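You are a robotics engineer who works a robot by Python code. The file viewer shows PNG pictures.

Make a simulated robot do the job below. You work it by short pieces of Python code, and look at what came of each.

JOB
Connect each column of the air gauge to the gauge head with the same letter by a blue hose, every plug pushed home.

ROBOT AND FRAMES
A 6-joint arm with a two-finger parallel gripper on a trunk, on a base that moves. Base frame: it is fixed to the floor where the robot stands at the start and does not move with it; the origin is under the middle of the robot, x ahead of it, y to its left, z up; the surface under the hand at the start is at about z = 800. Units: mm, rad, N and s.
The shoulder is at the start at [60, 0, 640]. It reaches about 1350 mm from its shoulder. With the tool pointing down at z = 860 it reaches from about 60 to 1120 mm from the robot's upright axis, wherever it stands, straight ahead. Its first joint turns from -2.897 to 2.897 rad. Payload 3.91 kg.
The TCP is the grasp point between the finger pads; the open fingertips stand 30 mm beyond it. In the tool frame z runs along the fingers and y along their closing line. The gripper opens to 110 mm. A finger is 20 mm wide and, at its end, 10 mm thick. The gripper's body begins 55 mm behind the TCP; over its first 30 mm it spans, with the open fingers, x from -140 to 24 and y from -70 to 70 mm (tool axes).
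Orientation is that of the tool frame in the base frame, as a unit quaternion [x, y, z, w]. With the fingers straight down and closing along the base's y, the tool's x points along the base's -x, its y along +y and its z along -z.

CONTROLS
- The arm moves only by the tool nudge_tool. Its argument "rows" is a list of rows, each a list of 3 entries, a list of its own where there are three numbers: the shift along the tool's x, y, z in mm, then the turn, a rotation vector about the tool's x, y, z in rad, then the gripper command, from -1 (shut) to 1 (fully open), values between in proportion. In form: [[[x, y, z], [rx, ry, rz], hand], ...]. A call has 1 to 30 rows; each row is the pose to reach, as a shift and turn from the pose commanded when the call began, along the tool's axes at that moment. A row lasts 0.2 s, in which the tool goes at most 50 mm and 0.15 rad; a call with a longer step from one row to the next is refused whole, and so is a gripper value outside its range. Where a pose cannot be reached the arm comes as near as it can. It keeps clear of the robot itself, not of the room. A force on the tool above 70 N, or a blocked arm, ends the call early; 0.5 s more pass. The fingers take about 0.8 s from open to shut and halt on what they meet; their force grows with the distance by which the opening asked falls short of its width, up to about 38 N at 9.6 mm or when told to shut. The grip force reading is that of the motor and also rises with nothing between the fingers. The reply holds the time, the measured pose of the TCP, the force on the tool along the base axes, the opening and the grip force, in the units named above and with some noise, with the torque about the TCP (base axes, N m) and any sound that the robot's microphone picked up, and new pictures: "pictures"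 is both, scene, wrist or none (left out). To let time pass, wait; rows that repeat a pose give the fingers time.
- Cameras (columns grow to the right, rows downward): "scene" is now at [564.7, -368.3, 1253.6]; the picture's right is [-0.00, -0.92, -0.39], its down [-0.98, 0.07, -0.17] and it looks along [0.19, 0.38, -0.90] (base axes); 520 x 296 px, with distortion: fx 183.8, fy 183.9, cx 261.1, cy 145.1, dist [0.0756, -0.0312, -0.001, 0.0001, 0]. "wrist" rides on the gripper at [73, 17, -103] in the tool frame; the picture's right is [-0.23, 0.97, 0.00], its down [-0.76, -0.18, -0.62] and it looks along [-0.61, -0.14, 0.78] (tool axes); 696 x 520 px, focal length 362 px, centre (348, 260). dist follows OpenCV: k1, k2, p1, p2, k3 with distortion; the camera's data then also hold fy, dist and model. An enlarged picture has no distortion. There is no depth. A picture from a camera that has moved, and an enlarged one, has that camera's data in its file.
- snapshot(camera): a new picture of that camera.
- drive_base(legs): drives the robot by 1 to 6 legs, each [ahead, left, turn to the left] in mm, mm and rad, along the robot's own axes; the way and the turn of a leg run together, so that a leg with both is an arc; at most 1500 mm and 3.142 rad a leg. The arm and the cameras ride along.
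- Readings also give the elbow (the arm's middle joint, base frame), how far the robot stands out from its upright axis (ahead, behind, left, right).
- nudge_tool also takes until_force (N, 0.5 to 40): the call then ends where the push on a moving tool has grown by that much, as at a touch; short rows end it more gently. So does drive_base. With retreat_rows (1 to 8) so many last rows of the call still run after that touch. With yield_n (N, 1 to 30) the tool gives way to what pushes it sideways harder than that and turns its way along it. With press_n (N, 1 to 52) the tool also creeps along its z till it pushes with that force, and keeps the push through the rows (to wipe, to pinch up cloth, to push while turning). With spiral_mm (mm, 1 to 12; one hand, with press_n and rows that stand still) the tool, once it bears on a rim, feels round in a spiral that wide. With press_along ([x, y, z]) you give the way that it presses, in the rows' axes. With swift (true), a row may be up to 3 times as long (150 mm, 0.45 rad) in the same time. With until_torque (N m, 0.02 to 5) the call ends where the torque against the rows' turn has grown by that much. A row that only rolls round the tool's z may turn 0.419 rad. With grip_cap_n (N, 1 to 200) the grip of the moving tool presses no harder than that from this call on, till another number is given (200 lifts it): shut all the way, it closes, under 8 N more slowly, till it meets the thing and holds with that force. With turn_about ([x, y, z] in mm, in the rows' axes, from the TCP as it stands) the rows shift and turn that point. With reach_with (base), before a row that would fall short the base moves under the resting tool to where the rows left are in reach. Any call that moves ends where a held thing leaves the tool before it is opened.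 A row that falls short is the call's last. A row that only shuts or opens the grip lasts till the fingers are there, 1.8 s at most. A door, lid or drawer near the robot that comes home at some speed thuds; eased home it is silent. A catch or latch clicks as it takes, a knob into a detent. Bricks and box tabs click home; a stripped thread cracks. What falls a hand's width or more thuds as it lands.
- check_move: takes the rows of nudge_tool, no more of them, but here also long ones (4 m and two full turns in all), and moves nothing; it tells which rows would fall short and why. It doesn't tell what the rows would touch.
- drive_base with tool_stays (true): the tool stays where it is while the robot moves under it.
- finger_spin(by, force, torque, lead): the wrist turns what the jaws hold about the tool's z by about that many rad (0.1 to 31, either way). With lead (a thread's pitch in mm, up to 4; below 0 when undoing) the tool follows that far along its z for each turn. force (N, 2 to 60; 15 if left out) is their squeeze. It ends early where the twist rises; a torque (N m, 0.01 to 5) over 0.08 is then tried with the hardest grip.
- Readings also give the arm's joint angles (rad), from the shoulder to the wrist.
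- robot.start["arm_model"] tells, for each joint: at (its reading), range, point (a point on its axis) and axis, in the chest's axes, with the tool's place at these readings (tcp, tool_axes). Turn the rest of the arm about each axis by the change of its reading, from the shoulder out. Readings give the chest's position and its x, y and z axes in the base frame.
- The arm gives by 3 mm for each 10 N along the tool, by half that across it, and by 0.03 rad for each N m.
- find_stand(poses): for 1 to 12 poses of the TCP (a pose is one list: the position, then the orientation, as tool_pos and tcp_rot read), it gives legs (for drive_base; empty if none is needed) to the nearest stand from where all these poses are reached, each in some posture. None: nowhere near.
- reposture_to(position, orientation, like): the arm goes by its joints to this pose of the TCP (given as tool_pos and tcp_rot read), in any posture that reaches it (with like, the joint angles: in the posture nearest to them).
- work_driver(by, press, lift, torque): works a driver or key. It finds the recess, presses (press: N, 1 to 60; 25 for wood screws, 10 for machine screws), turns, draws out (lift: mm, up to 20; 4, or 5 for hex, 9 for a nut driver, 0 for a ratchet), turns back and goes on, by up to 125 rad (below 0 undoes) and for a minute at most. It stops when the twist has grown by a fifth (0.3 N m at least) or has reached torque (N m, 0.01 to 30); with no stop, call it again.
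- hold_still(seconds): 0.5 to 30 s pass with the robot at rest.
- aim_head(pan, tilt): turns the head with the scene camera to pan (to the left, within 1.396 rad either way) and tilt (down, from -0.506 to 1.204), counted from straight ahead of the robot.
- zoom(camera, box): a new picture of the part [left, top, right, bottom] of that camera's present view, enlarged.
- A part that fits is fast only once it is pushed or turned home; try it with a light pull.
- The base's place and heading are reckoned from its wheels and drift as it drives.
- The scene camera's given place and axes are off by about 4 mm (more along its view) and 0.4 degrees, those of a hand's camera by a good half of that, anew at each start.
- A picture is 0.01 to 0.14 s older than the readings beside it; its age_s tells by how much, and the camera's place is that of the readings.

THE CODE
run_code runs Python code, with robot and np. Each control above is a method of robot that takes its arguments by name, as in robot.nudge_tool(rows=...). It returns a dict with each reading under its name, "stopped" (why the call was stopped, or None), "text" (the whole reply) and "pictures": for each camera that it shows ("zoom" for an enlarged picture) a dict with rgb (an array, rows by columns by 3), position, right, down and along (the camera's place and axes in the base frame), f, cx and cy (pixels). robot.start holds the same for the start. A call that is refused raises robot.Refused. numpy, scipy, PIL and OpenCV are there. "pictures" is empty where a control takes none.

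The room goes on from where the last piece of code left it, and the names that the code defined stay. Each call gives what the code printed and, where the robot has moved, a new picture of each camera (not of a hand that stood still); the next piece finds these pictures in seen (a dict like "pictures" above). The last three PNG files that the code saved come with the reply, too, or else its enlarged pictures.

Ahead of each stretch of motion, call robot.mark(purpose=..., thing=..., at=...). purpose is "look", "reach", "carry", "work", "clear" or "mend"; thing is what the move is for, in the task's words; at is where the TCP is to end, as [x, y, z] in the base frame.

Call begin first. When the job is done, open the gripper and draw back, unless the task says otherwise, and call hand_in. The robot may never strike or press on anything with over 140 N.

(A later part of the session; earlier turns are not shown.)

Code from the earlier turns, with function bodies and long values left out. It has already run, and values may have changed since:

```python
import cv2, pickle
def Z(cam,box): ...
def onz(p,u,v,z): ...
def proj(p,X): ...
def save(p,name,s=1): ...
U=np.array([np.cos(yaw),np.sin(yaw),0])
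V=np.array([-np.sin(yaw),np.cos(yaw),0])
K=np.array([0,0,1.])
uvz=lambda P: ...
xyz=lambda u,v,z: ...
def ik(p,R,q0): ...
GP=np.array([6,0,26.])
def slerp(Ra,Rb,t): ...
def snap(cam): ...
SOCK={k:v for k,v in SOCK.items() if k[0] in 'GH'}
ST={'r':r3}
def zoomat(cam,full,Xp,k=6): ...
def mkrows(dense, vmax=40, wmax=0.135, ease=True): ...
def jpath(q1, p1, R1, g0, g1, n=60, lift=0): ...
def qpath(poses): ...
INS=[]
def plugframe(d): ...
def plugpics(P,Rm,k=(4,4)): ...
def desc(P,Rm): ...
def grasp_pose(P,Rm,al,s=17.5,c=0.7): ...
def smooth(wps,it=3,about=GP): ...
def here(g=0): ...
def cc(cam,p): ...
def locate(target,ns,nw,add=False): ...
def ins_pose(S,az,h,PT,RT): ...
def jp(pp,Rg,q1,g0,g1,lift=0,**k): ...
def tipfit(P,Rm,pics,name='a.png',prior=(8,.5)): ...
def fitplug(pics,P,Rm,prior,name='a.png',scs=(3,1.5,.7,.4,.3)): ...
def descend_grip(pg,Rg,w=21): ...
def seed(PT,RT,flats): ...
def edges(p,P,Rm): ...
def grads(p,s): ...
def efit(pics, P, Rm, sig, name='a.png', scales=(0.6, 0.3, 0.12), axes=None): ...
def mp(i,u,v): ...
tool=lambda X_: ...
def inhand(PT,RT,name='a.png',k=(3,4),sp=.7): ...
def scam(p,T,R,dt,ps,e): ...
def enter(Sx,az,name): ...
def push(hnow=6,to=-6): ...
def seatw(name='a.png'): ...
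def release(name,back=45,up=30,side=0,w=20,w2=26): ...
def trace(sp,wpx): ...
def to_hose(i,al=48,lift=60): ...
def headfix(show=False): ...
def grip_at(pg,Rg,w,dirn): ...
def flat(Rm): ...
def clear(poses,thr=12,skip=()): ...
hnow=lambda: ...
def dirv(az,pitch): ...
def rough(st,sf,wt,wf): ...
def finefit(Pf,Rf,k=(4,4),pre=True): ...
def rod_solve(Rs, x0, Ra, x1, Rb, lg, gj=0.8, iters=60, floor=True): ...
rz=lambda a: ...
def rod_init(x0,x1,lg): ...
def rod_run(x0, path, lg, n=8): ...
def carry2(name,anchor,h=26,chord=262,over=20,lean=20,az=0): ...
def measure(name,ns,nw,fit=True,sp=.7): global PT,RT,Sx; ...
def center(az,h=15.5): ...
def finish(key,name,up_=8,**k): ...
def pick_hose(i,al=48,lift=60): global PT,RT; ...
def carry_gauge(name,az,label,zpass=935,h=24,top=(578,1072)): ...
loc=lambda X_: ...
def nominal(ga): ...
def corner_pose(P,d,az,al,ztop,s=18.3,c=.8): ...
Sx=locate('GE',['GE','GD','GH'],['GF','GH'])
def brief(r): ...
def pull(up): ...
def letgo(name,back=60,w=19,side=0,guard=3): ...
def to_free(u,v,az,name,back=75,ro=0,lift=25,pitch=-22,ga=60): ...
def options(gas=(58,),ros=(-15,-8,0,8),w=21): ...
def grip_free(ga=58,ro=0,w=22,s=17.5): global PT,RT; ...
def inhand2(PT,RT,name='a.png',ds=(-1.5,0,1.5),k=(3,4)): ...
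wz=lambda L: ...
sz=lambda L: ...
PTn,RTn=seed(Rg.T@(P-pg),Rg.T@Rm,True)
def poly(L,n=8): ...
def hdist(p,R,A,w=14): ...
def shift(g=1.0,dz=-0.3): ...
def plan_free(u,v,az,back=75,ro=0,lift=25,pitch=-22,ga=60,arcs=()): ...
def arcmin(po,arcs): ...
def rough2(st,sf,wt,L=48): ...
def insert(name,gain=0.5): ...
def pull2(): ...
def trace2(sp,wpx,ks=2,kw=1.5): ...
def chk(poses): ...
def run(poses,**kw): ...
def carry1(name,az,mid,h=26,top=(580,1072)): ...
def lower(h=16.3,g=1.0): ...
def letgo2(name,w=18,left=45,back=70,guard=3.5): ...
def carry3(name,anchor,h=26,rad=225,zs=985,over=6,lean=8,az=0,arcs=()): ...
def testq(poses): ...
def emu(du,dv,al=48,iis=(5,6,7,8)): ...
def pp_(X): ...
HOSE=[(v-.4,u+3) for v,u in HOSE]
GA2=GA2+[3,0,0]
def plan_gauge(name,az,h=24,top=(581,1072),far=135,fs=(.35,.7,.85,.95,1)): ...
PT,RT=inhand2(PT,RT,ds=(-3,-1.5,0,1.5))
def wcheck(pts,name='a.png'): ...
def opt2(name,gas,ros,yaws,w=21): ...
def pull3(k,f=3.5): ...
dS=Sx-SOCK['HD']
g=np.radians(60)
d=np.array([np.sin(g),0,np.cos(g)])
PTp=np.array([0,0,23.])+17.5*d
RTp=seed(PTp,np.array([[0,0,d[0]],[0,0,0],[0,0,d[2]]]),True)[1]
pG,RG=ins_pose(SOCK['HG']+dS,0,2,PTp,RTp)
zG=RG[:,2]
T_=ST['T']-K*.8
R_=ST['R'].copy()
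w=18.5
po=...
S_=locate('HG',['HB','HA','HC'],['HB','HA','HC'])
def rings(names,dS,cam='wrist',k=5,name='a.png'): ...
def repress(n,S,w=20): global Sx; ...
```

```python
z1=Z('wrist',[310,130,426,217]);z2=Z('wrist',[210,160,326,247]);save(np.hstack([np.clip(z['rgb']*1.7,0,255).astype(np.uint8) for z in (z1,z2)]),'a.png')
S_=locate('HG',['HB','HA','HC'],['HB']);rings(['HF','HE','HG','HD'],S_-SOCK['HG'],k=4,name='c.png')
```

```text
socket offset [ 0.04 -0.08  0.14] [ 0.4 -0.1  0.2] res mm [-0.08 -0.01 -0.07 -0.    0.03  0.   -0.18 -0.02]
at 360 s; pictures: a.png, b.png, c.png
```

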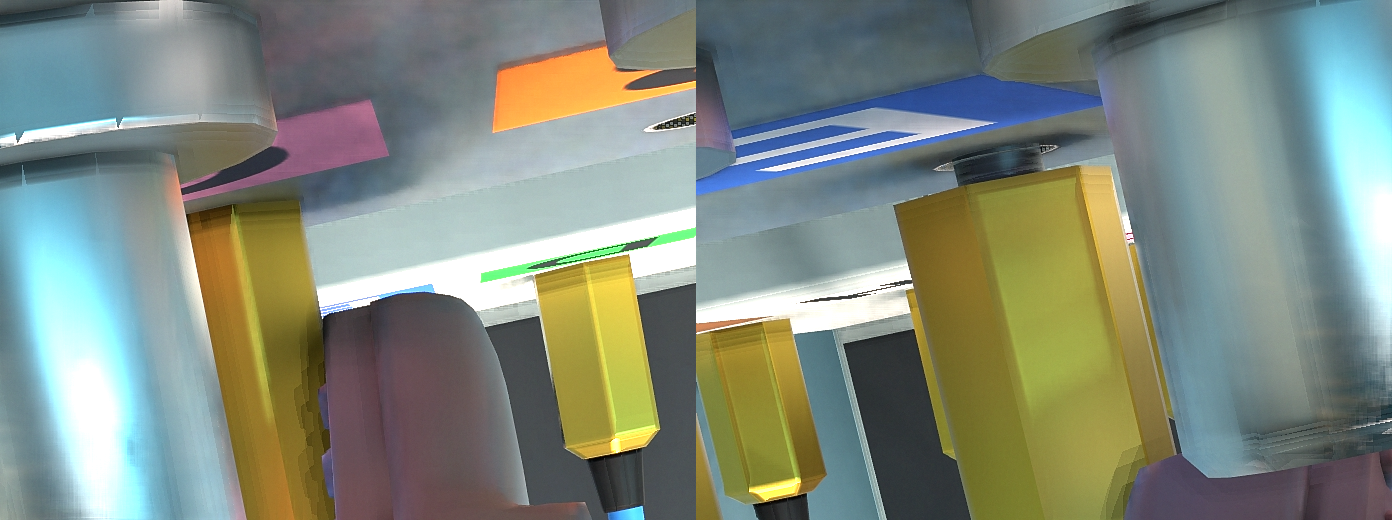

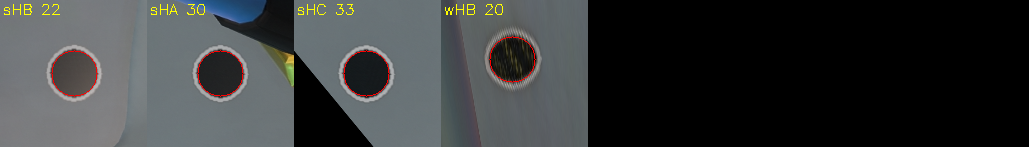

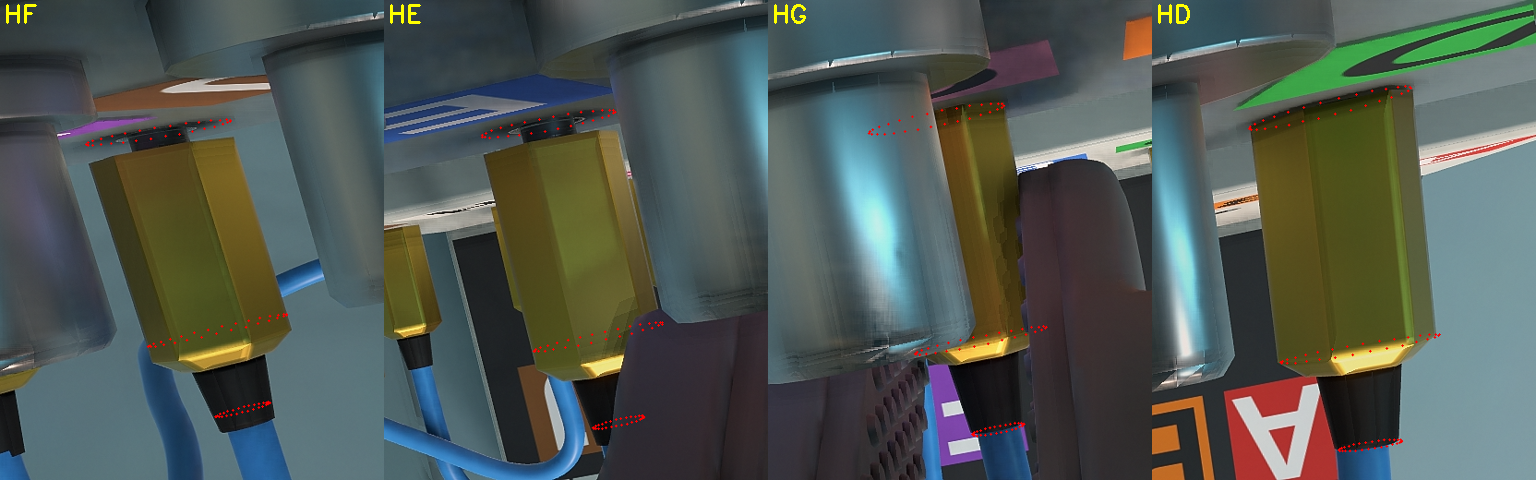

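```python
def hop(n,S,w=19.5):
    global Sx
    Sx=S;pG,RG=ins_pose(S,0,2,PTp,RTp);z=RG[:,2];F=np.array(ST['r']['wrist_force']);T_=ST['T']+np.clip(F*.28,-2,4);R_=ST['R'].copy();sd=(pG-T_)@V;sg=np.sign(sd)
    po=[(T_,R_,w),(T_,R_,w)]+mkrows(smooth([(T_,R_,w),(T_-14*z,R_,w),(T_-27*z+5*sg*V,R_,w),((T_+pG)/2-32*z,RG,w),(pG-27*z-4*sg*V,RG,w),(pG-15*z,RG,w),(pG-4*z,RG,w)]),vmax=12)[:-1]+[(pG-3*z,RG,w),(pG,RG,w),(pG,RG,w),(pG,RG,0)]
    c=clear(po[2:-1],6)
    robot.mark(purpose='mend',thing='plug standing proud in gauge head '+n[1],at=(pG-2*K).round().tolist())
    r=run(po)
    if r['stopped'] or not 11<r['grip_width']<14.6: return None
    T_=ST['T'].copy();R_=ST['R'].copy();F=np.array(r['wrist_force'])*[1,1,0];o=np.clip(F*.2,-1.5,1.5)
    r=run([(T_+o-K*dz,R_,0) for dz in (1.5,3,4.5,6,7.5,9,10)],until_force=20);print('sank',round((T_-ST['T'])[2],2));return r
dS=S_-SOCK['HG']
r=hop('HE',SOCK['HE']+dS);headfix()
S_=locate('HE',['HB','HA'],['HB']);rings(['HF','HJ','HE','HG'],S_-SOCK['HE'],k=4,name='c.png')
```

```text
clearance: {'fing-plugHG': (2.2, 0), 'fing-plugHE': (2.3, 9)}
uvz [ 565.5 -370.6  866. ] F [ 1.  -0.9  0.3] M [-0.05  0.01  0.01] w 11.9 q [1.288, 0.452, 0.0, 1.532, 1.148, 1.138, -1.819]
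   >> mean force: [0.13, -0.36, 0.15]
uvz [ 564.8 -370.7  864. ] F [ 0.9  2.1 15.3] M [ 0.07 -0.37  0.07] w 11.9 q [1.29, 0.457, 0.0, 1.536, 1.164, 1.14, -1.834]
sank 2.0
socket offset [-2.59 -1.35  0.87] [-11.    0.4   1.6] res mm [-0.06  0.04 -0.05 -0.06 -0.38 -0.14]
at 366 s; pictures: scene, wrist, b.png, c.png
```

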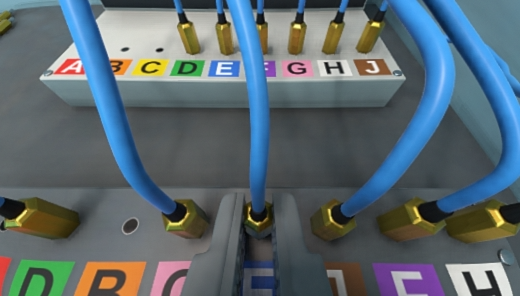

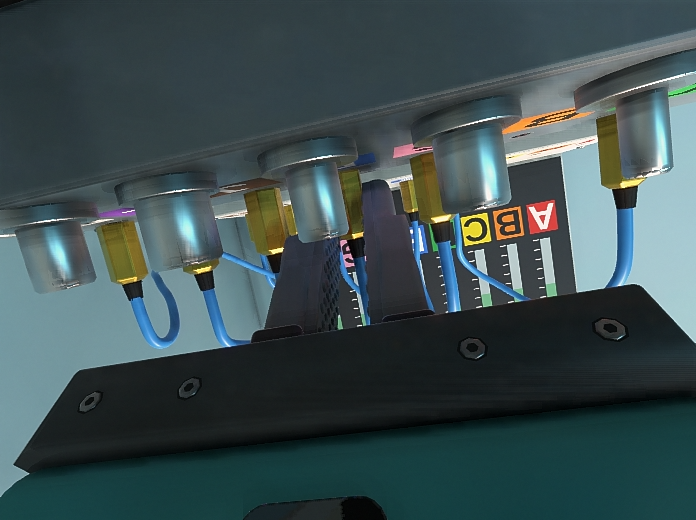

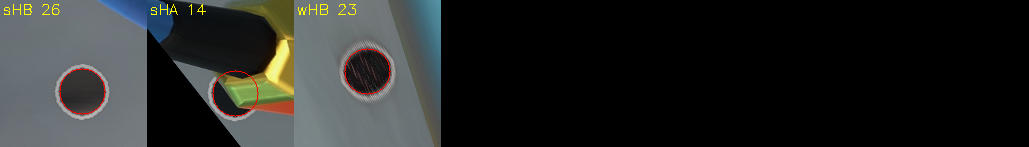

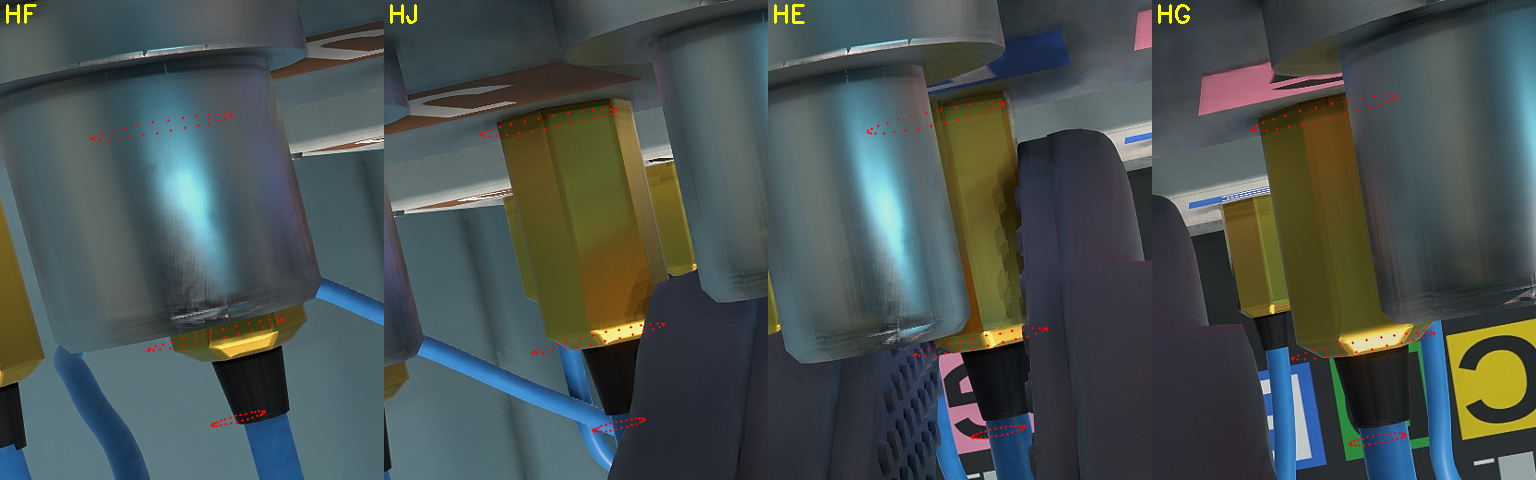

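```python
r=hop('HF',SOCK['HF']+dS);headfix()
rings(['HH','HF','HJ','HE'],dS,k=4,name='c.png')
```

```text
clearance: {'fing-plugHE': (2.0, 0), 'fing-plugHF': (2.3, 12)}
uvz [ 563.4 -437.9  860.7] F [-0.2 -1.5  2.9] M [-0.02 -0.08 -0.02] w 11.9 q [1.309, 0.559, 0.0, 1.37, 1.129, 1.166, -1.768]
   >> mean force: [0.24, -0.71, 1.27]
uvz [ 563.9 -438.9  859.3] F [-2.5  0.7  3.7] M [ 0.05 -0.04  0.  ] w 11.9 q [1.309, 0.562, 0.0, 1.372, 1.136, 1.168, -1.775]
   >> stopped in row 7: the force on the tool changed by as much as was asked; the commanded pose now lies on the row's line, as far along as the tool got
sank 1.4
at 371 s; pictures: scene, wrist, c.png
```

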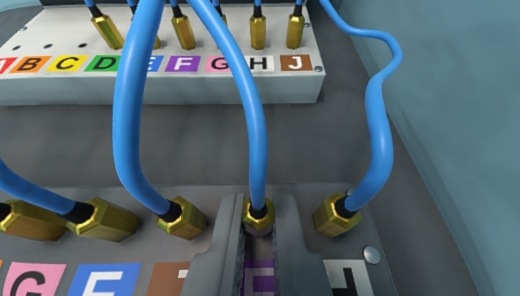

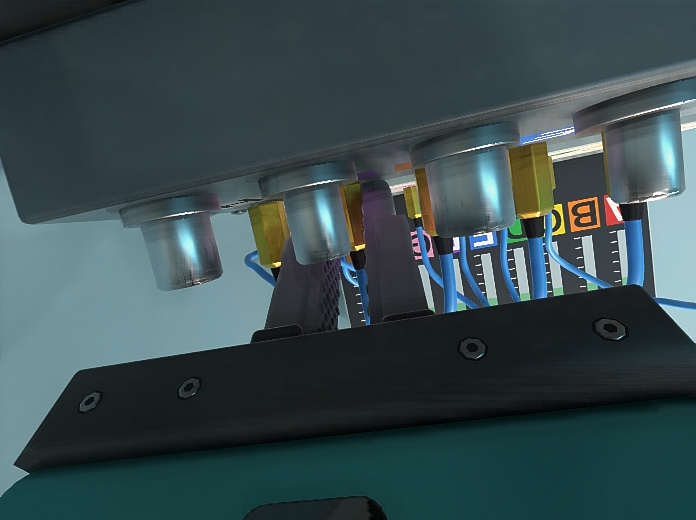

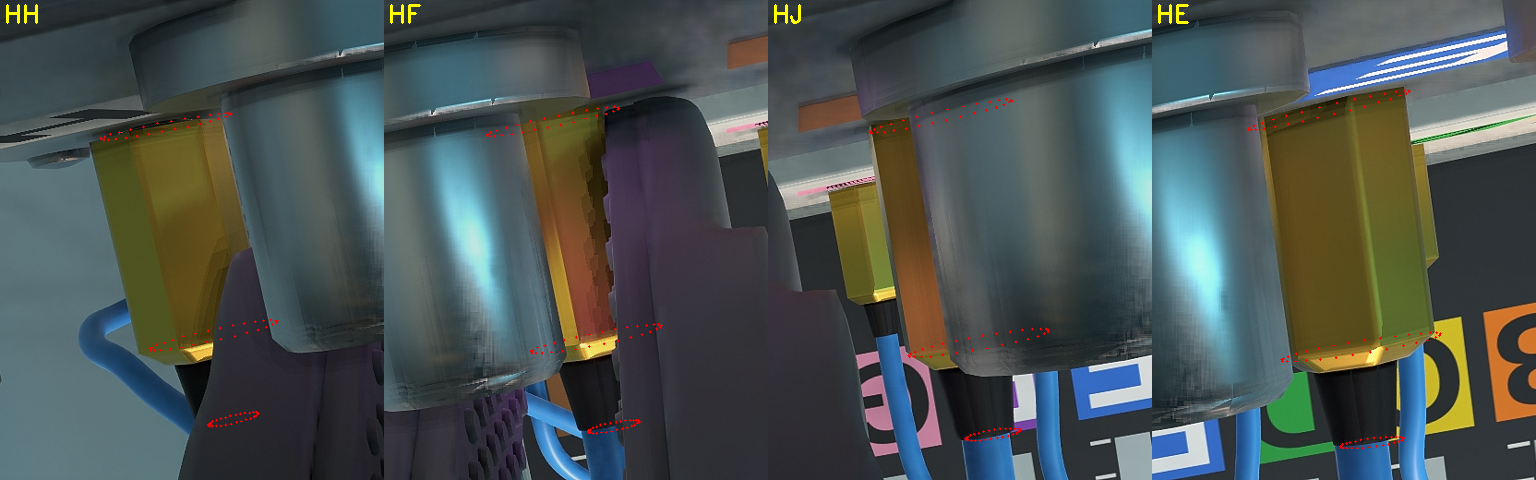

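```python
T_=ST['T']+K*1.5;R_=ST['R'].copy();z=R_[:,2];w=18;pe=T_-62*z+30*K+45*V
robot.mark(purpose='clear',thing='plug of blue hose F in gauge head F',at=pe.round().tolist())
po=[(T_,R_,w),(T_,R_,w)]+mkrows(smooth([(T_,R_,w),(T_-36*z+2*K,R_,w),(pe,R_,22)]),vmax=22);clear(po[2:],6)
r=run(po);headfix()
S_=locate('HF',['HB','HA','HC'],['HB','HA']);rings(['HH','HF','HJ','HE'],S_-SOCK['HF'],k=5,name='c.png')
```

```text
clearance: {'fing-plugHF': (0.6, 0)}
uvz [ 509.9 -391.3  922.4] F [-0.  -0.5 -0.4] M [-0.03 -0.01 -0.01] w 21.7 q [1.358, 0.435, 0.0, 1.454, 1.101, 1.227, -1.747]
socket offset [ 0.79  1.35 -1.  ] [ 6.  -0.4  2. ] res mm [-0.01  0.07  0.17  0.02 -0.   -0.01  0.18  0.1 ]
at 374 s; pictures: scene, wrist, b.png, c.png
```

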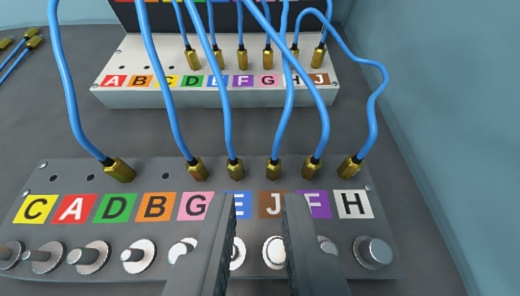

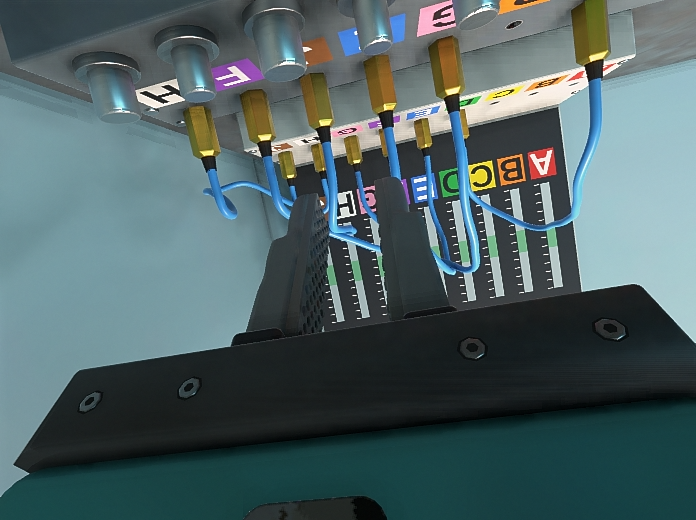

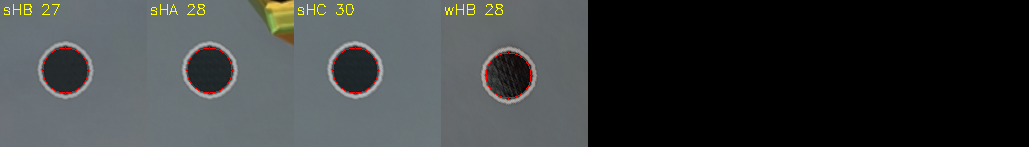

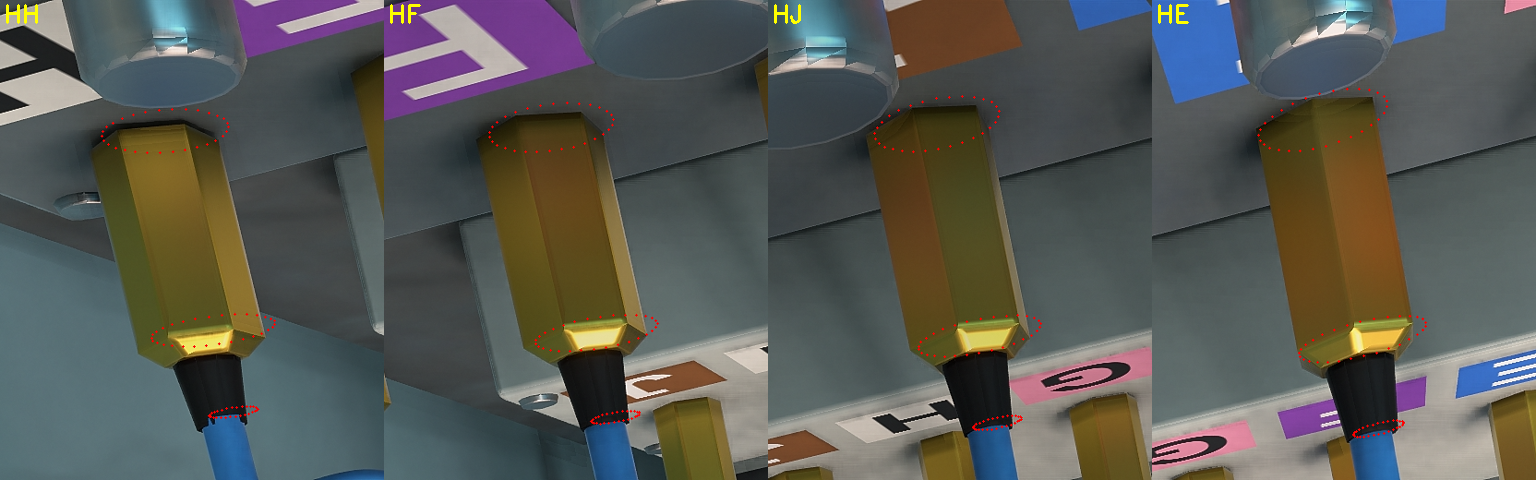

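```python
z1=Z('wrist',[262,112,378,199]);z2=Z('wrist',[372,85,488,172]);save(np.hstack([z1['rgb'],z2['rgb']]),'a.png')
z1=Z('scene',[175,30,262,79.5]);z2=Z('scene',[250,30,337,79.5]);save(np.hstack([z1['rgb'],z2['rgb']]),'b.png',1.4)
z1=Z('wrist',[420,0,640,120]);save(z1,'c.png',1.3)
```

```text
at 374 s; pictures: a.png, b.png, c.png
```

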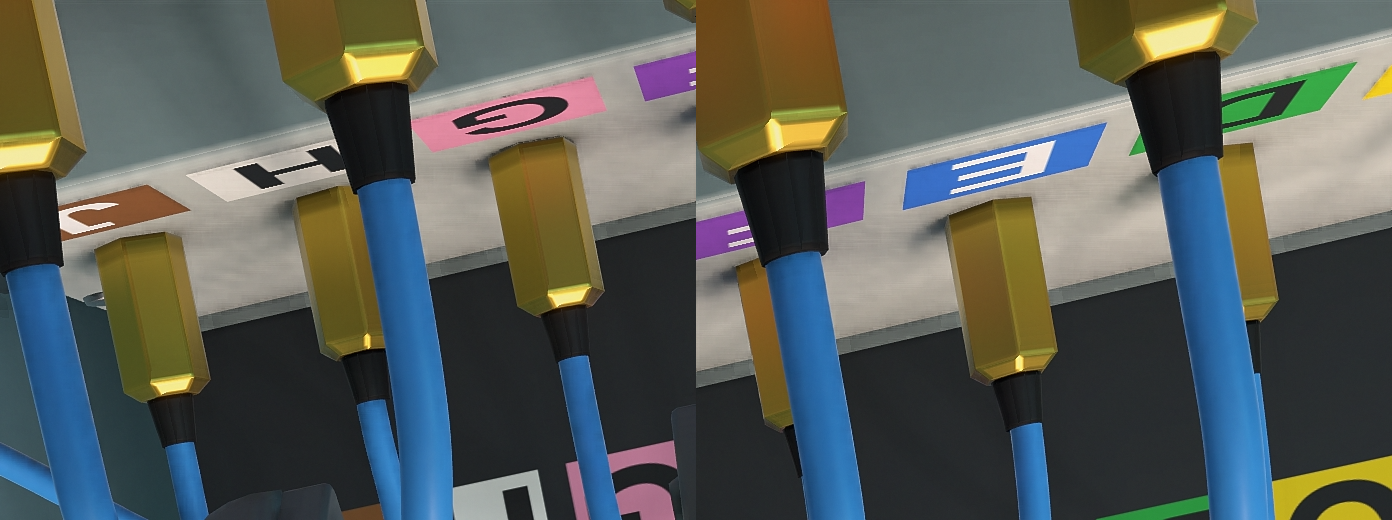

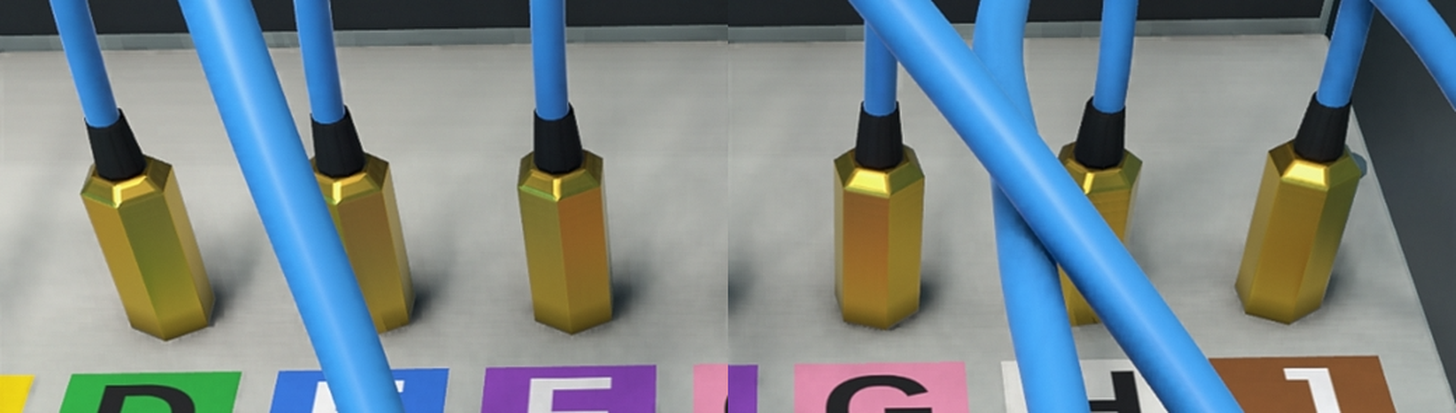

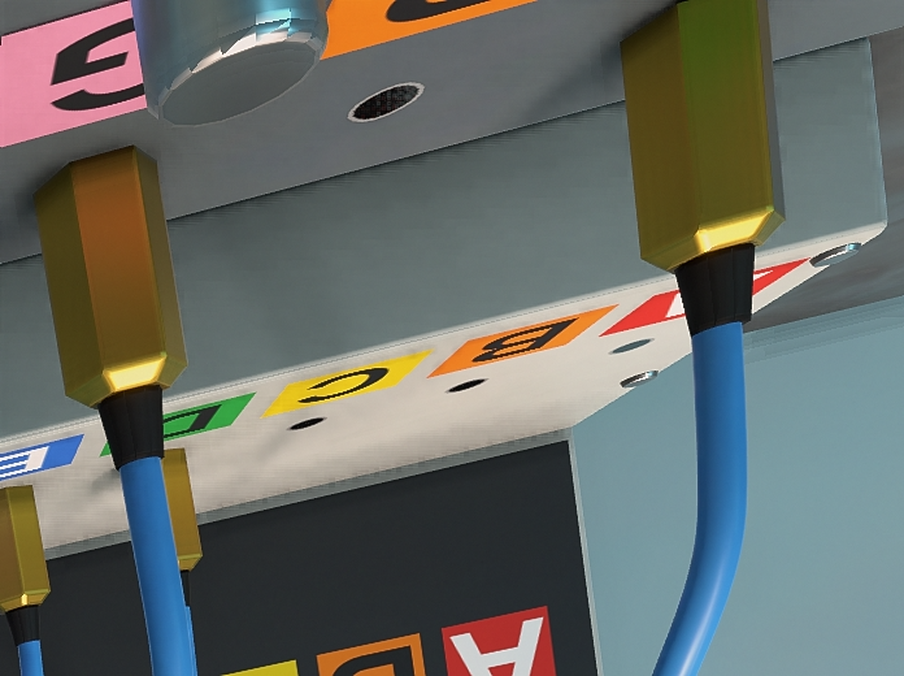

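```python
S=SOCK['HH']+xyz(0,-.5,0);Sx=S;pG,RG=ins_pose(S,0,1.5,PTp,RTp);z=RG[:,2];w=20.5
po=mkrows(smooth([here(21.5),(pG-48*z+10*K+35*V,RG,w),(pG-32*z+4*V,RG,w),(pG-18*z,RG,w),(pG-4*z,RG,w)]),vmax=16)[:-1]+[(pG-3*z,RG,w),(pG,RG,w),(pG,RG,w),(pG,RG,0)]
clear(po[:-1],8);chk(po)
robot.mark(purpose='mend',thing='plug standing proud in gauge head H',at=(pG-1*K).round().tolist())
r=run(po)
if not r['stopped'] and 11<r['grip_width']<14.6:
    T_=ST['T'].copy();R_=ST['R'].copy();F=np.array(r['wrist_force'])*[1,1,0];o=np.clip(F*.2,-1.5,1.5)
    r=run([(T_+o-K*dz,R_,0) for dz in (1.5,3,4.5,6,7.5,9,10,11,12)],until_force=18);print('sank',round((T_-ST['T'])[2],2))
seatw()
```

```text
clearance: {'fing-plugHH': (2.4, 11), 'fing-plugHF': (6.7, 8), 'fing-hblock': (6.8, 10)}
13 rows in reach
uvz [ 567.7 -473.   864.1] F [-0.1  4.5  0.6] M [0.19 0.03 0.04] w 11.8 q [1.316, 0.628, 0.0, 1.248, 1.115, 1.218, -1.73]
   >> mean force: [0.26, 2.48, -0.46]
uvz [ 568.1 -473.3  864.9] F [1.6 4.4 3.6] M [ 0.15 -0.12  0.05] w 11.8 q [1.316, 0.627, 0.0, 1.253, 1.122, 1.216, -1.738]
   >> stopped in row 8: the force on the tool changed by as much as was asked; the commanded pose now lies on the row's line, as far along as the tool got
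sank -0.8
at 379 s; pictures: scene, wrist, a.png
```

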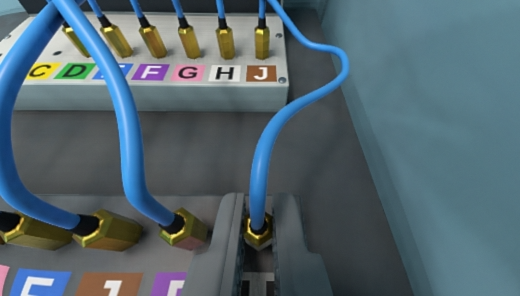

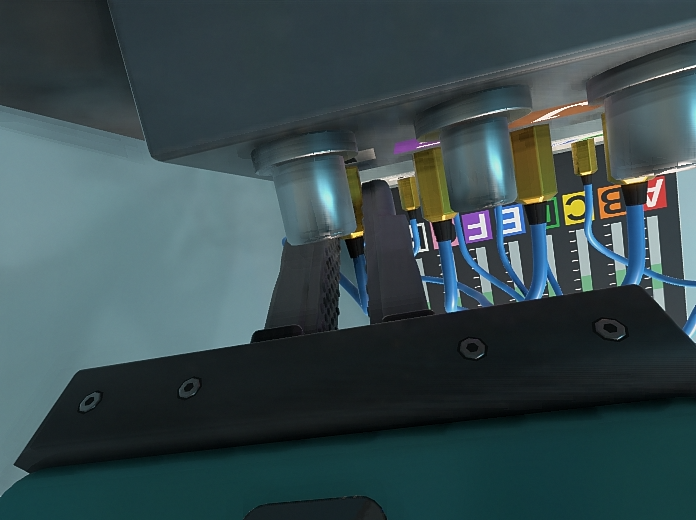

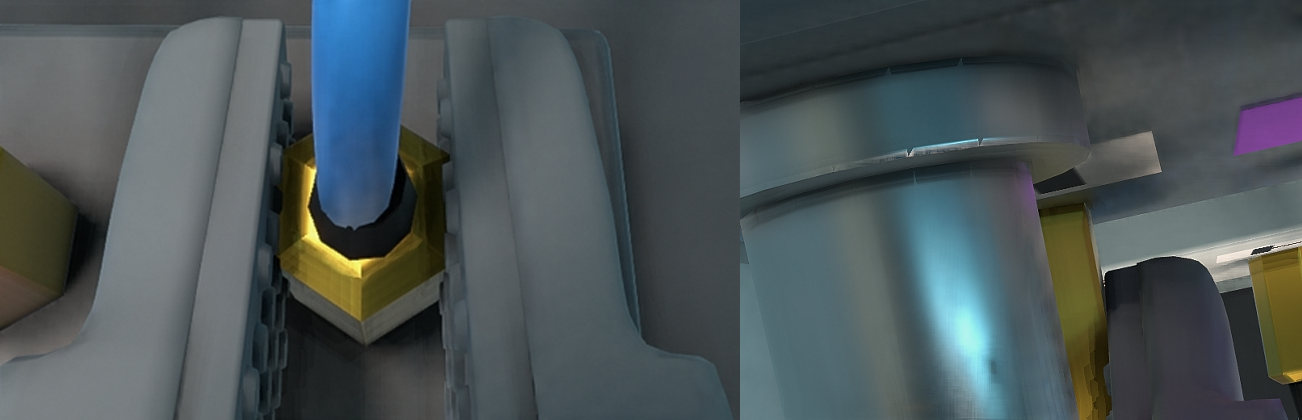

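```python
F=np.array(ST['r']['wrist_force']);T_=ST['T']+np.clip(F*.25,-1.5,1.5);R_=ST['R'].copy();z=R_[:,2];w=18.5;pe=T_-75*z+28*K+100*V
robot.mark(purpose='clear',thing='plug of blue hose H in gauge head H',at=pe.round().tolist())
po=[(T_,R_,w),(T_,R_,w)]+mkrows(smooth([(T_,R_,w),(T_-38*z+2*K,R_,w),(T_-62*z+16*K+35*V,R_,20),(pe,R_,22)]),vmax=24);clear(po[3:],6)
r=run(po);headfix()
S_=locate('HJ',['HB','HA','HC'],['HB','HA']);rings(['HH','HF','HJ','HE'],S_-SOCK['HJ'],k=5,name='c.png')
```

```text
clearance: {}
uvz [ 501.  -373.9  929.8] F [ 0.5  0.2 -0.7] M [ 0.02 -0.03 -0.02] w 22.3 q [1.367, 0.398, 0.0, 1.499, 1.121, 1.241, -1.777]
socket offset [-5.29 -2.91  2.16] [-18.2   0.4  -6.7] res mm [ 0.03 -0.15 -0.22 -0.03 -0.02  0.04 -0.51 -0.13]
at 381 s; pictures: scene, wrist, b.png, c.png
```

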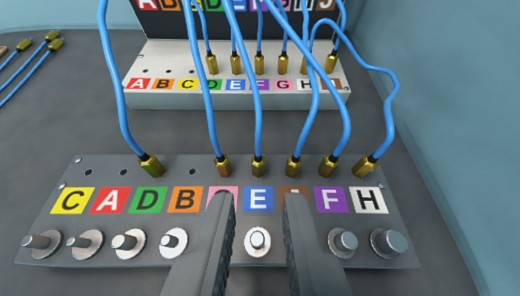

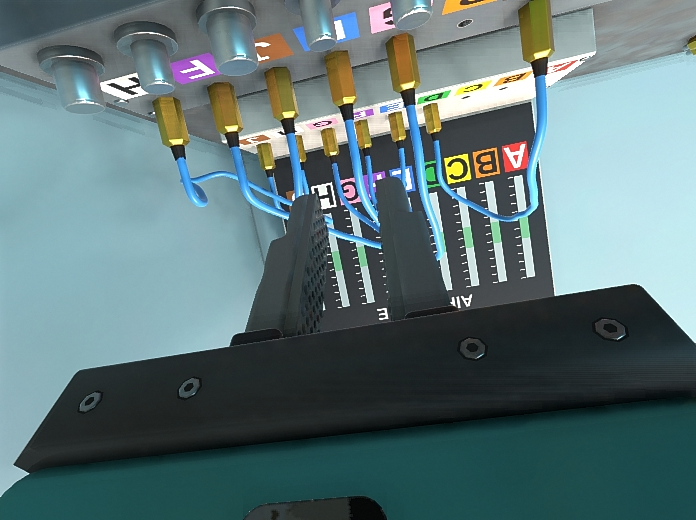

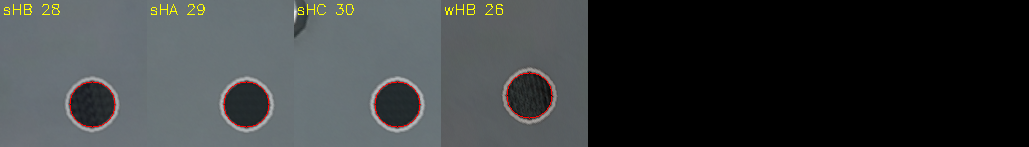

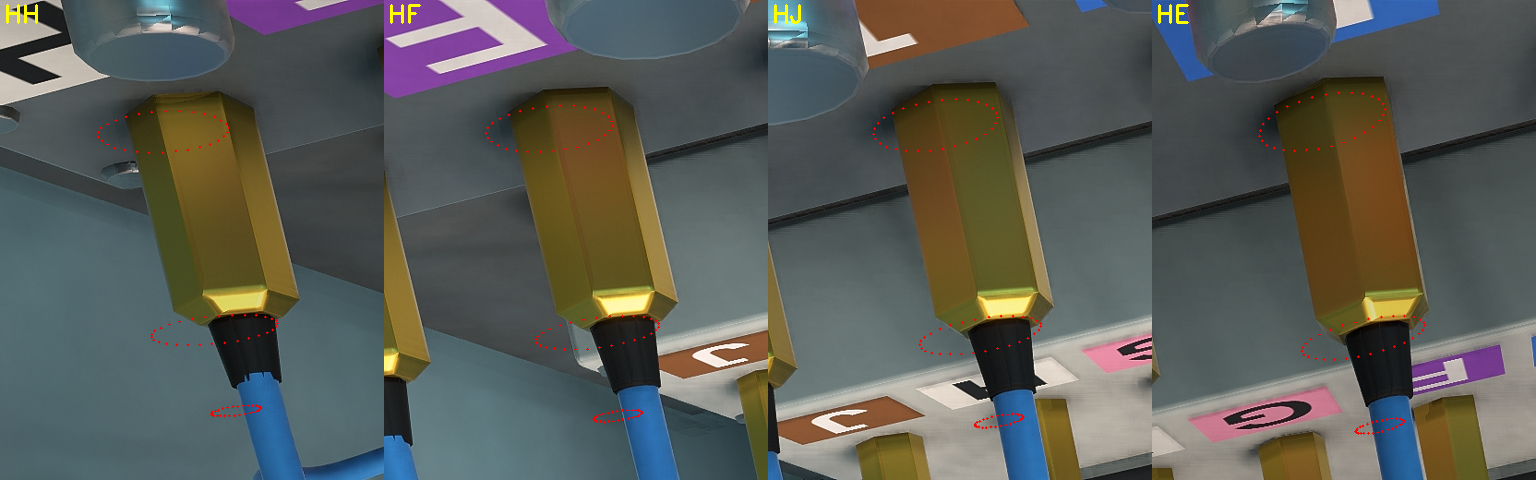

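```python
headfix(True);Sf=cc('scene',snap('scene'));Wf=cc('wrist',snap('wrist'))
t1=trace([(140,152),(127,135),(121,105),(111,58),(102,25),(103,2)],[(541,75),(542,120),(537,160),(533,205),(515,218),(480,210)])
t2=trace([(197,2),(203,20),(207,50)],[(480,210),(450,192),(438,160),(435,135)]);print(t1,t2)
print([uvz(onz(Wf,*p,z)).round() for p in ((515,218),(480,210)) for z in (945,955,965)])
```

```text
dt [0.0106, -0.0016] 4.3 1.0 0.86
[[588.0, -269.0, 869.0, 0.0], [590.0, -271.0, 891.0, 0.0], [608.0, -267.0, 905.0, 0.0], [638.0, -260.0, 925.0, 0.0], [656.0, -256.0, 940.0, 0.4], [690.0, -244.0, 943.0, 0.7]] [[786.0, -293.0, 911.0, 0.0], [776.0, -298.0, 895.0, 0.0], [733.0, -306.0, 880.0, 0.0]]
[array([ 645., -273.,  945.]), array([ 735., -245.,  955.]), array([ 826., -216.,  965.]), array([ 785., -264.,  945.]), array([ 923., -232.,  955.]), array([1060., -200.,  965.])]
at 381 s; pictures: 1550_zoom.png
```

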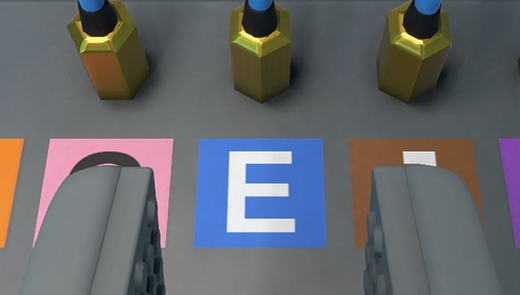

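```python
DA=poly([(585,-268,870),(590,-270,891),(608,-267,905),(638,-260,925),(690,-245,945),(740,-245,953),(780,-265,943),(778,-293,915),(752,-302,885),(749,-302,870)])
for az in (-35,-39,-43):
    p,R=ins_pose(SOCK['GC'],az,0,PTn,RTn);q,c=ik(p,R,np.array([1.0,.3,0,1.6,.5,.5,2.5]));print(az,q.round(2),end=' ');clear([(p,R,14),(p,R,18)],15)
v,u=HOSE[6];Rm=plugframe(-U);P=xyz(u-1.5,v,806.5);pg,Rg=grasp_pose(P,Rm,48)
q1,c=ik(pg+K*40,Rg,np.array([.5,.2,0,1.9,-.3,1.8,2.7]));po=jp(pg+K*40,Rg,q1,23,23,55,wmax=.146);arcmin(po,(GA2,DA));clear(po,20);chk(po)
```

```text
-35 [0.91 0.32 0.   1.65 0.42 0.5  2.53] clearance: {'fing-gbase': (4.4, 0), 'fing-plugGD': (9.1, 1)}
-39 [0.9  0.31 0.   1.66 0.32 0.47 2.69] clearance: {'head-gbase': (13.3, 1), 'fing-gbase': (4.4, 0), 'fing-plugGD': (10.1, 1)}
-43 [0.88 0.31 0.   1.66 0.21 0.45 2.85] clearance: {'head-gbase': (11.0, 1), 'fing-gbase': (4.4, 0), 'fing-plugGD': (11.2, 1)}
{'head': (17, 7, [602.0, -327.0, 919.0]), 'fing': (26, 3, [591.0, -332.0, 895.0])}
{'head': (11, 10, [595.0, -269.0, 895.0]), 'fing': (10, 5, [589.0, -270.0, 888.0])}
clearance: {'fing-plugHD': (12.3, 6)}
31 rows in reach
at 381 s; pictures: scene, wrist
```

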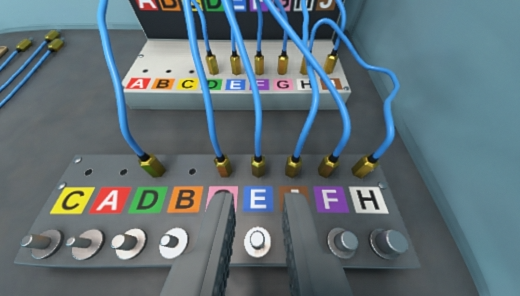

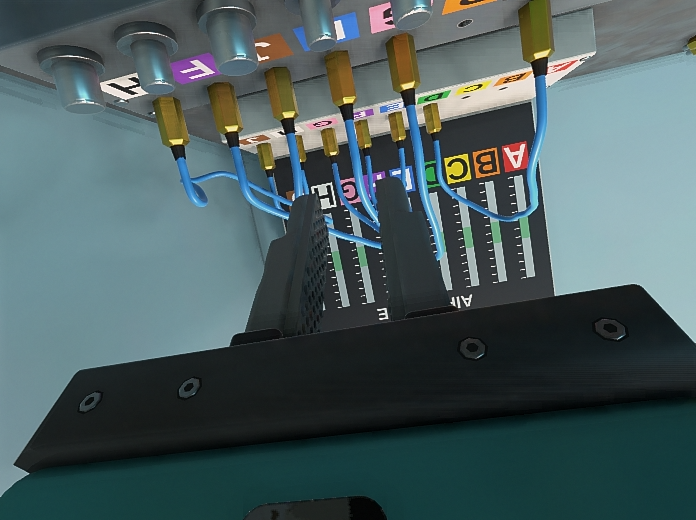

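```python
def plan_hose(i,al=48,lift=40,bow=45,arcs=()):
    v,u=HOSE[i];Rm=plugframe(-U if i<8 else -U+0.06*V);P=xyz(u-1.5,v,806.5);pg,Rg=grasp_pose(P,Rm,al)
    q1,c=ik(pg+K*40,Rg,np.array([.5,.2,0,1.9,-.3,1.8,2.7]))
    d=jpath(q1,pg+K*40,Rg,ST['r']['grip_width'],23);n=len(d);o=[]
    for j,(p,R,g) in enumerate(d):
        t=j/(n-1);s=np.sin(np.pi*t);o.append((p+K*lift*s+(K*.5-U)*bow*s*(1-t)*2,R,g))
    po=mkrows(o,wmax=.146);clear(po,20);chk(po);arcmin(po,arcs);return po,P,Rm,pg
def go_hose(i,po,P,Rm,pg,al=48):
    global PT,RT
    robot.mark(purpose='reach',thing='front plug of blue hose %d'%(i+1),at=pg.round().tolist())
    r=run(po);headfix(True)
    if np.linalg.norm(ST['T']-po[-1][0])>8: return False
    pics=plugpics(P,Rm,(4,4));P,Rm,m=fitplug(pics,P,Rm,(5,.05),None);desc(P,Rm)
    P,Rm,s,m=efit(pics,P,Rm,[1,1,1,.02,.03,.05],'c.png',scales=(.3,.15));desc(P,Rm);print(m)
    v,u=HOSE[i];e=uvz(P)-[u,v,806]
    if np.abs(e).max()>5 or abs(Rm[2,2])>.06 or min(m)<2: print('check the fit',e);return False
    Pm=P-17.5*Rm[:,2];Rm=flat(Rm);P=Pm+17.5*Rm[:,2]
    pg,Rg=grasp_pose(P,Rm,al,s=18.3,c=1.0);r=grip_at(pg,Rg,23,-K)
    PT,RT=seed(Rg.T@(P-pg),Rg.T@Rm,r['grip_width']<12.4)
    headfix();PT,RT=inhand2(PT,RT,ds=(-3,-1.5,0,1.5));return 11<r['grip_width']<14.5
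pl=plan_hose(6,arcs=(GA2,DA))
```

```text
clearance: {}
31 rows in reach
{}
{}
at 381 s; pictures: scene, wrist
```

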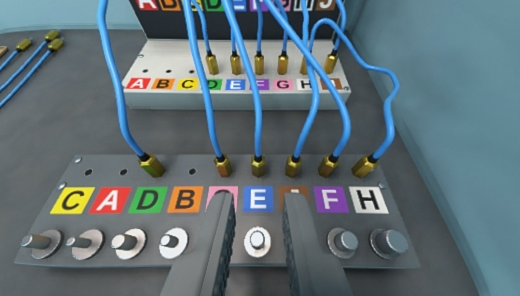

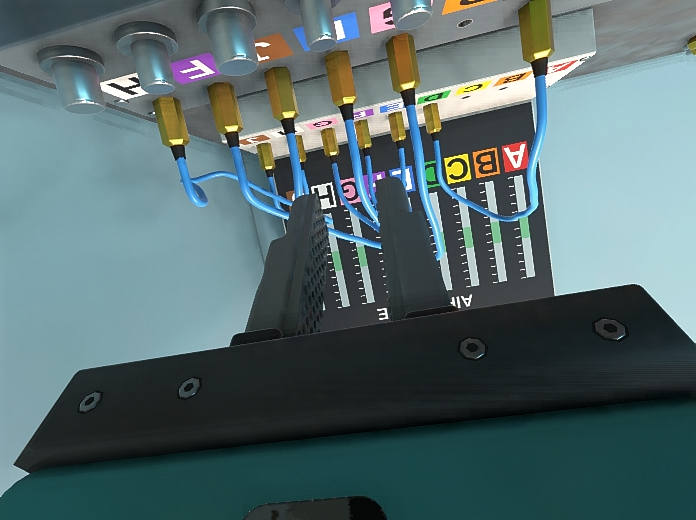

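```python
ok=go_hose(6,*pl);print(ok)
```

```text
uvz [531.6  22.2 867. ] F [-0.6 -0.2  0.7] M [ 0.01  0.   -0.04] w 22.3 q [0.646, 0.171, 0.0, 1.876, -0.482, 1.794, 2.552]
dt [0.0024, 0.0012] 2.7 0.6 0.87
plug front [498.84  22.87 806.07] az -179.9 pitch 0.6 roll -0.9
plug front [499.18  22.97 806.3 ] az 179.9 pitch 1.1 roll 1.3
[2.75 3.02]
uvz [533.5  23.2 828.9] F [-0.2 -0.4 -0.5] M [ 0.    0.   -0.01] w 13.4 q [0.644, 0.197, 0.0, 1.916, -0.471, 1.728, 2.595]
   >> mean force: [-0.03, -0.19, 0.52]
in hand [-6.08 -0.09 39.66] gamma 42.0 side -0.3 roll -1.6 [2.7 3.5]
True
at 391 s; pictures: scene, wrist, c.png, a.png
```

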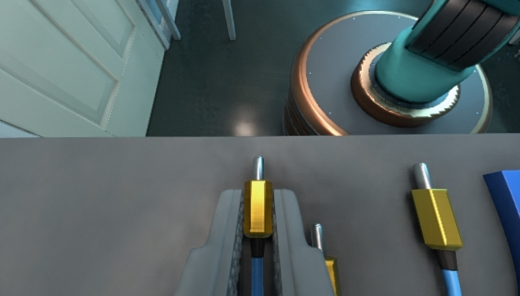

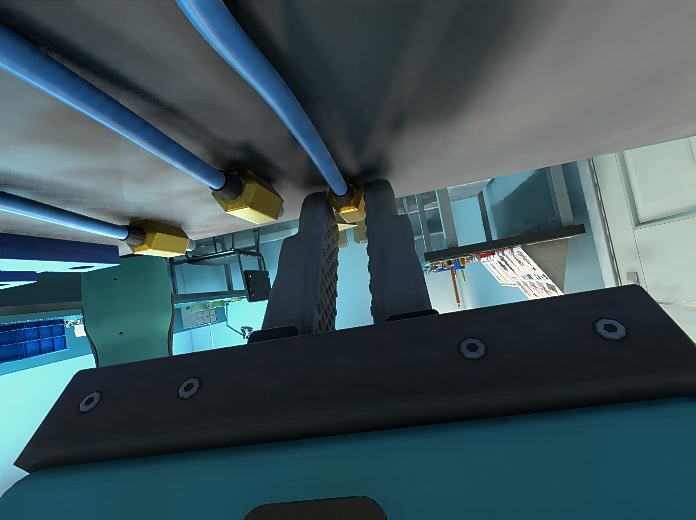

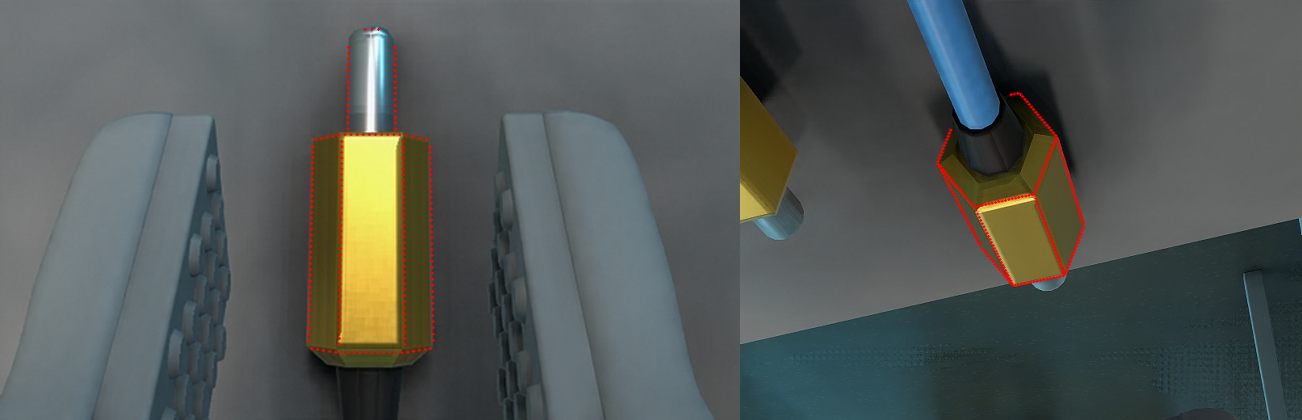

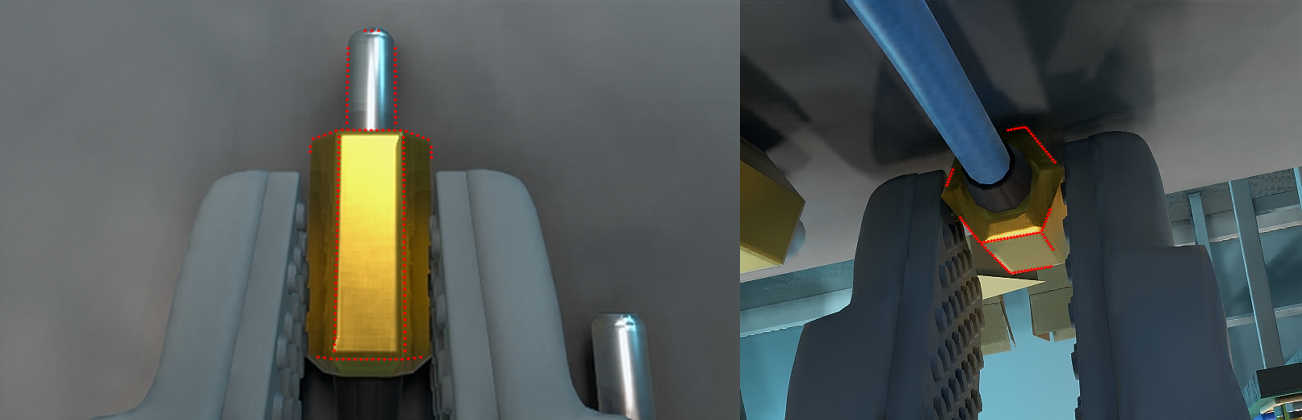

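```python
po,ph,Rh=plan_gauge('GC',-40,far=140)
Q=qpath(po);print(Q.min(0).round(2),Q.max(0).round(2))
for p,R,w in po[-6:]+[(ph-24*K,Rh,0)]: print(uvz(p+R@GP).round(0),hdist(p,R,DA))
B_=np.array([U,V,K])
for p,R in ((ph,Rh),(ph-24*K,Rh)): print([((xyz(*a)-p)@R).round().astype(int).tolist() for a in DA[::8]])
```

```text
clearance: {'fing-gbase': (4.5, 30)}
31 rows in reach
[ 0.65 -0.18  0.    1.62 -0.46  0.5   1.97] [1.01 0.3  0.   1.9  0.66 1.72 2.76]
[ 741. -173.  910.] {'body': (64, [690.0, -245.0, 945.0]), 'rear': (91, [690.0, -245.0, 945.0]), 'wcam': (106, [719.0, -245.0, 950.0]), 'head': (94, [683.0, -247.0, 942.0]), 'fing': (65, [719.0, -245.0, 950.0])}
[ 747. -195.  896.] {'body': (40, [690.0, -245.0, 945.0]), 'rear': (69, [690.0, -245.0, 945.0]), 'wcam': (86, [719.0, -245.0, 950.0]), 'head': (75, [675.0, -249.0, 939.0]), 'fing': (52, [711.0, -245.0, 948.0])}
[ 749. -219.  887.] {'body': (19, [690.0, -245.0, 945.0]), 'rear': (48, [675.0, -249.0, 939.0]), 'wcam': (74, [719.0, -245.0, 950.0]), 'head': (54, [668.0, -251.0, 936.0]), 'fing': (35, [704.0, -245.0, 947.0])}
[ 749. -245.  883.] {'body': (4, [683.0, -247.0, 942.0]), 'rear': (32, [660.0, -254.0, 934.0]), 'wcam': (71, [740.0, -245.0, 953.0]), 'head': (32, [668.0, -251.0, 936.0]), 'fing': (15, [697.0, -245.0, 946.0])}
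[ 749. -261.  880.] {'body': (4, [697.0, -245.0, 946.0]), 'rear': (22, [653.0, -256.0, 931.0]), 'wcam': (69, [740.0, -245.0, 953.0]), 'head': (19, [660.0, -254.0, 934.0]), 'fing': (3, [697.0, -245.0, 946.0])}
[ 749. -269.  878.] {'body': (3, [719.0, -245.0, 950.0]), 'rear': (18, [653.0, -256.0, 931.0]), 'wcam': (67, [740.0, -245.0, 953.0]), 'head': (15, [660.0, -254.0, 934.0]), 'fing': (6, [697.0, -245.0, 946.0])}
[ 749. -269.  854.] {'body': (2, [660.0, -254.0, 934.0]), 'rear': (6, [653.0, -256.0, 931.0]), 'wcam': (44, [740.0, -245.0, 953.0]), 'head': (34, [645.0, -258.0, 928.0]), 'fing': (24, [749.0, -302.0, 870.0])}
[[-93, 105, -52], [-75, 103, -64], [-57, 90, -67], [-30, 65, -69], [6, 20, -64], [40, -12, -44], [65, -22, -8], [59, 0, 24], [28, 24, 37]]
[[-77, 105, -70], [-59, 104, -82], [-41, 90, -85], [-14, 65, -87], [22, 20, -82], [56, -12, -62], [82, -22, -26], [75, 0, 6], [44, 24, 19]]
at 391 s; pictures: scene, wrist
```

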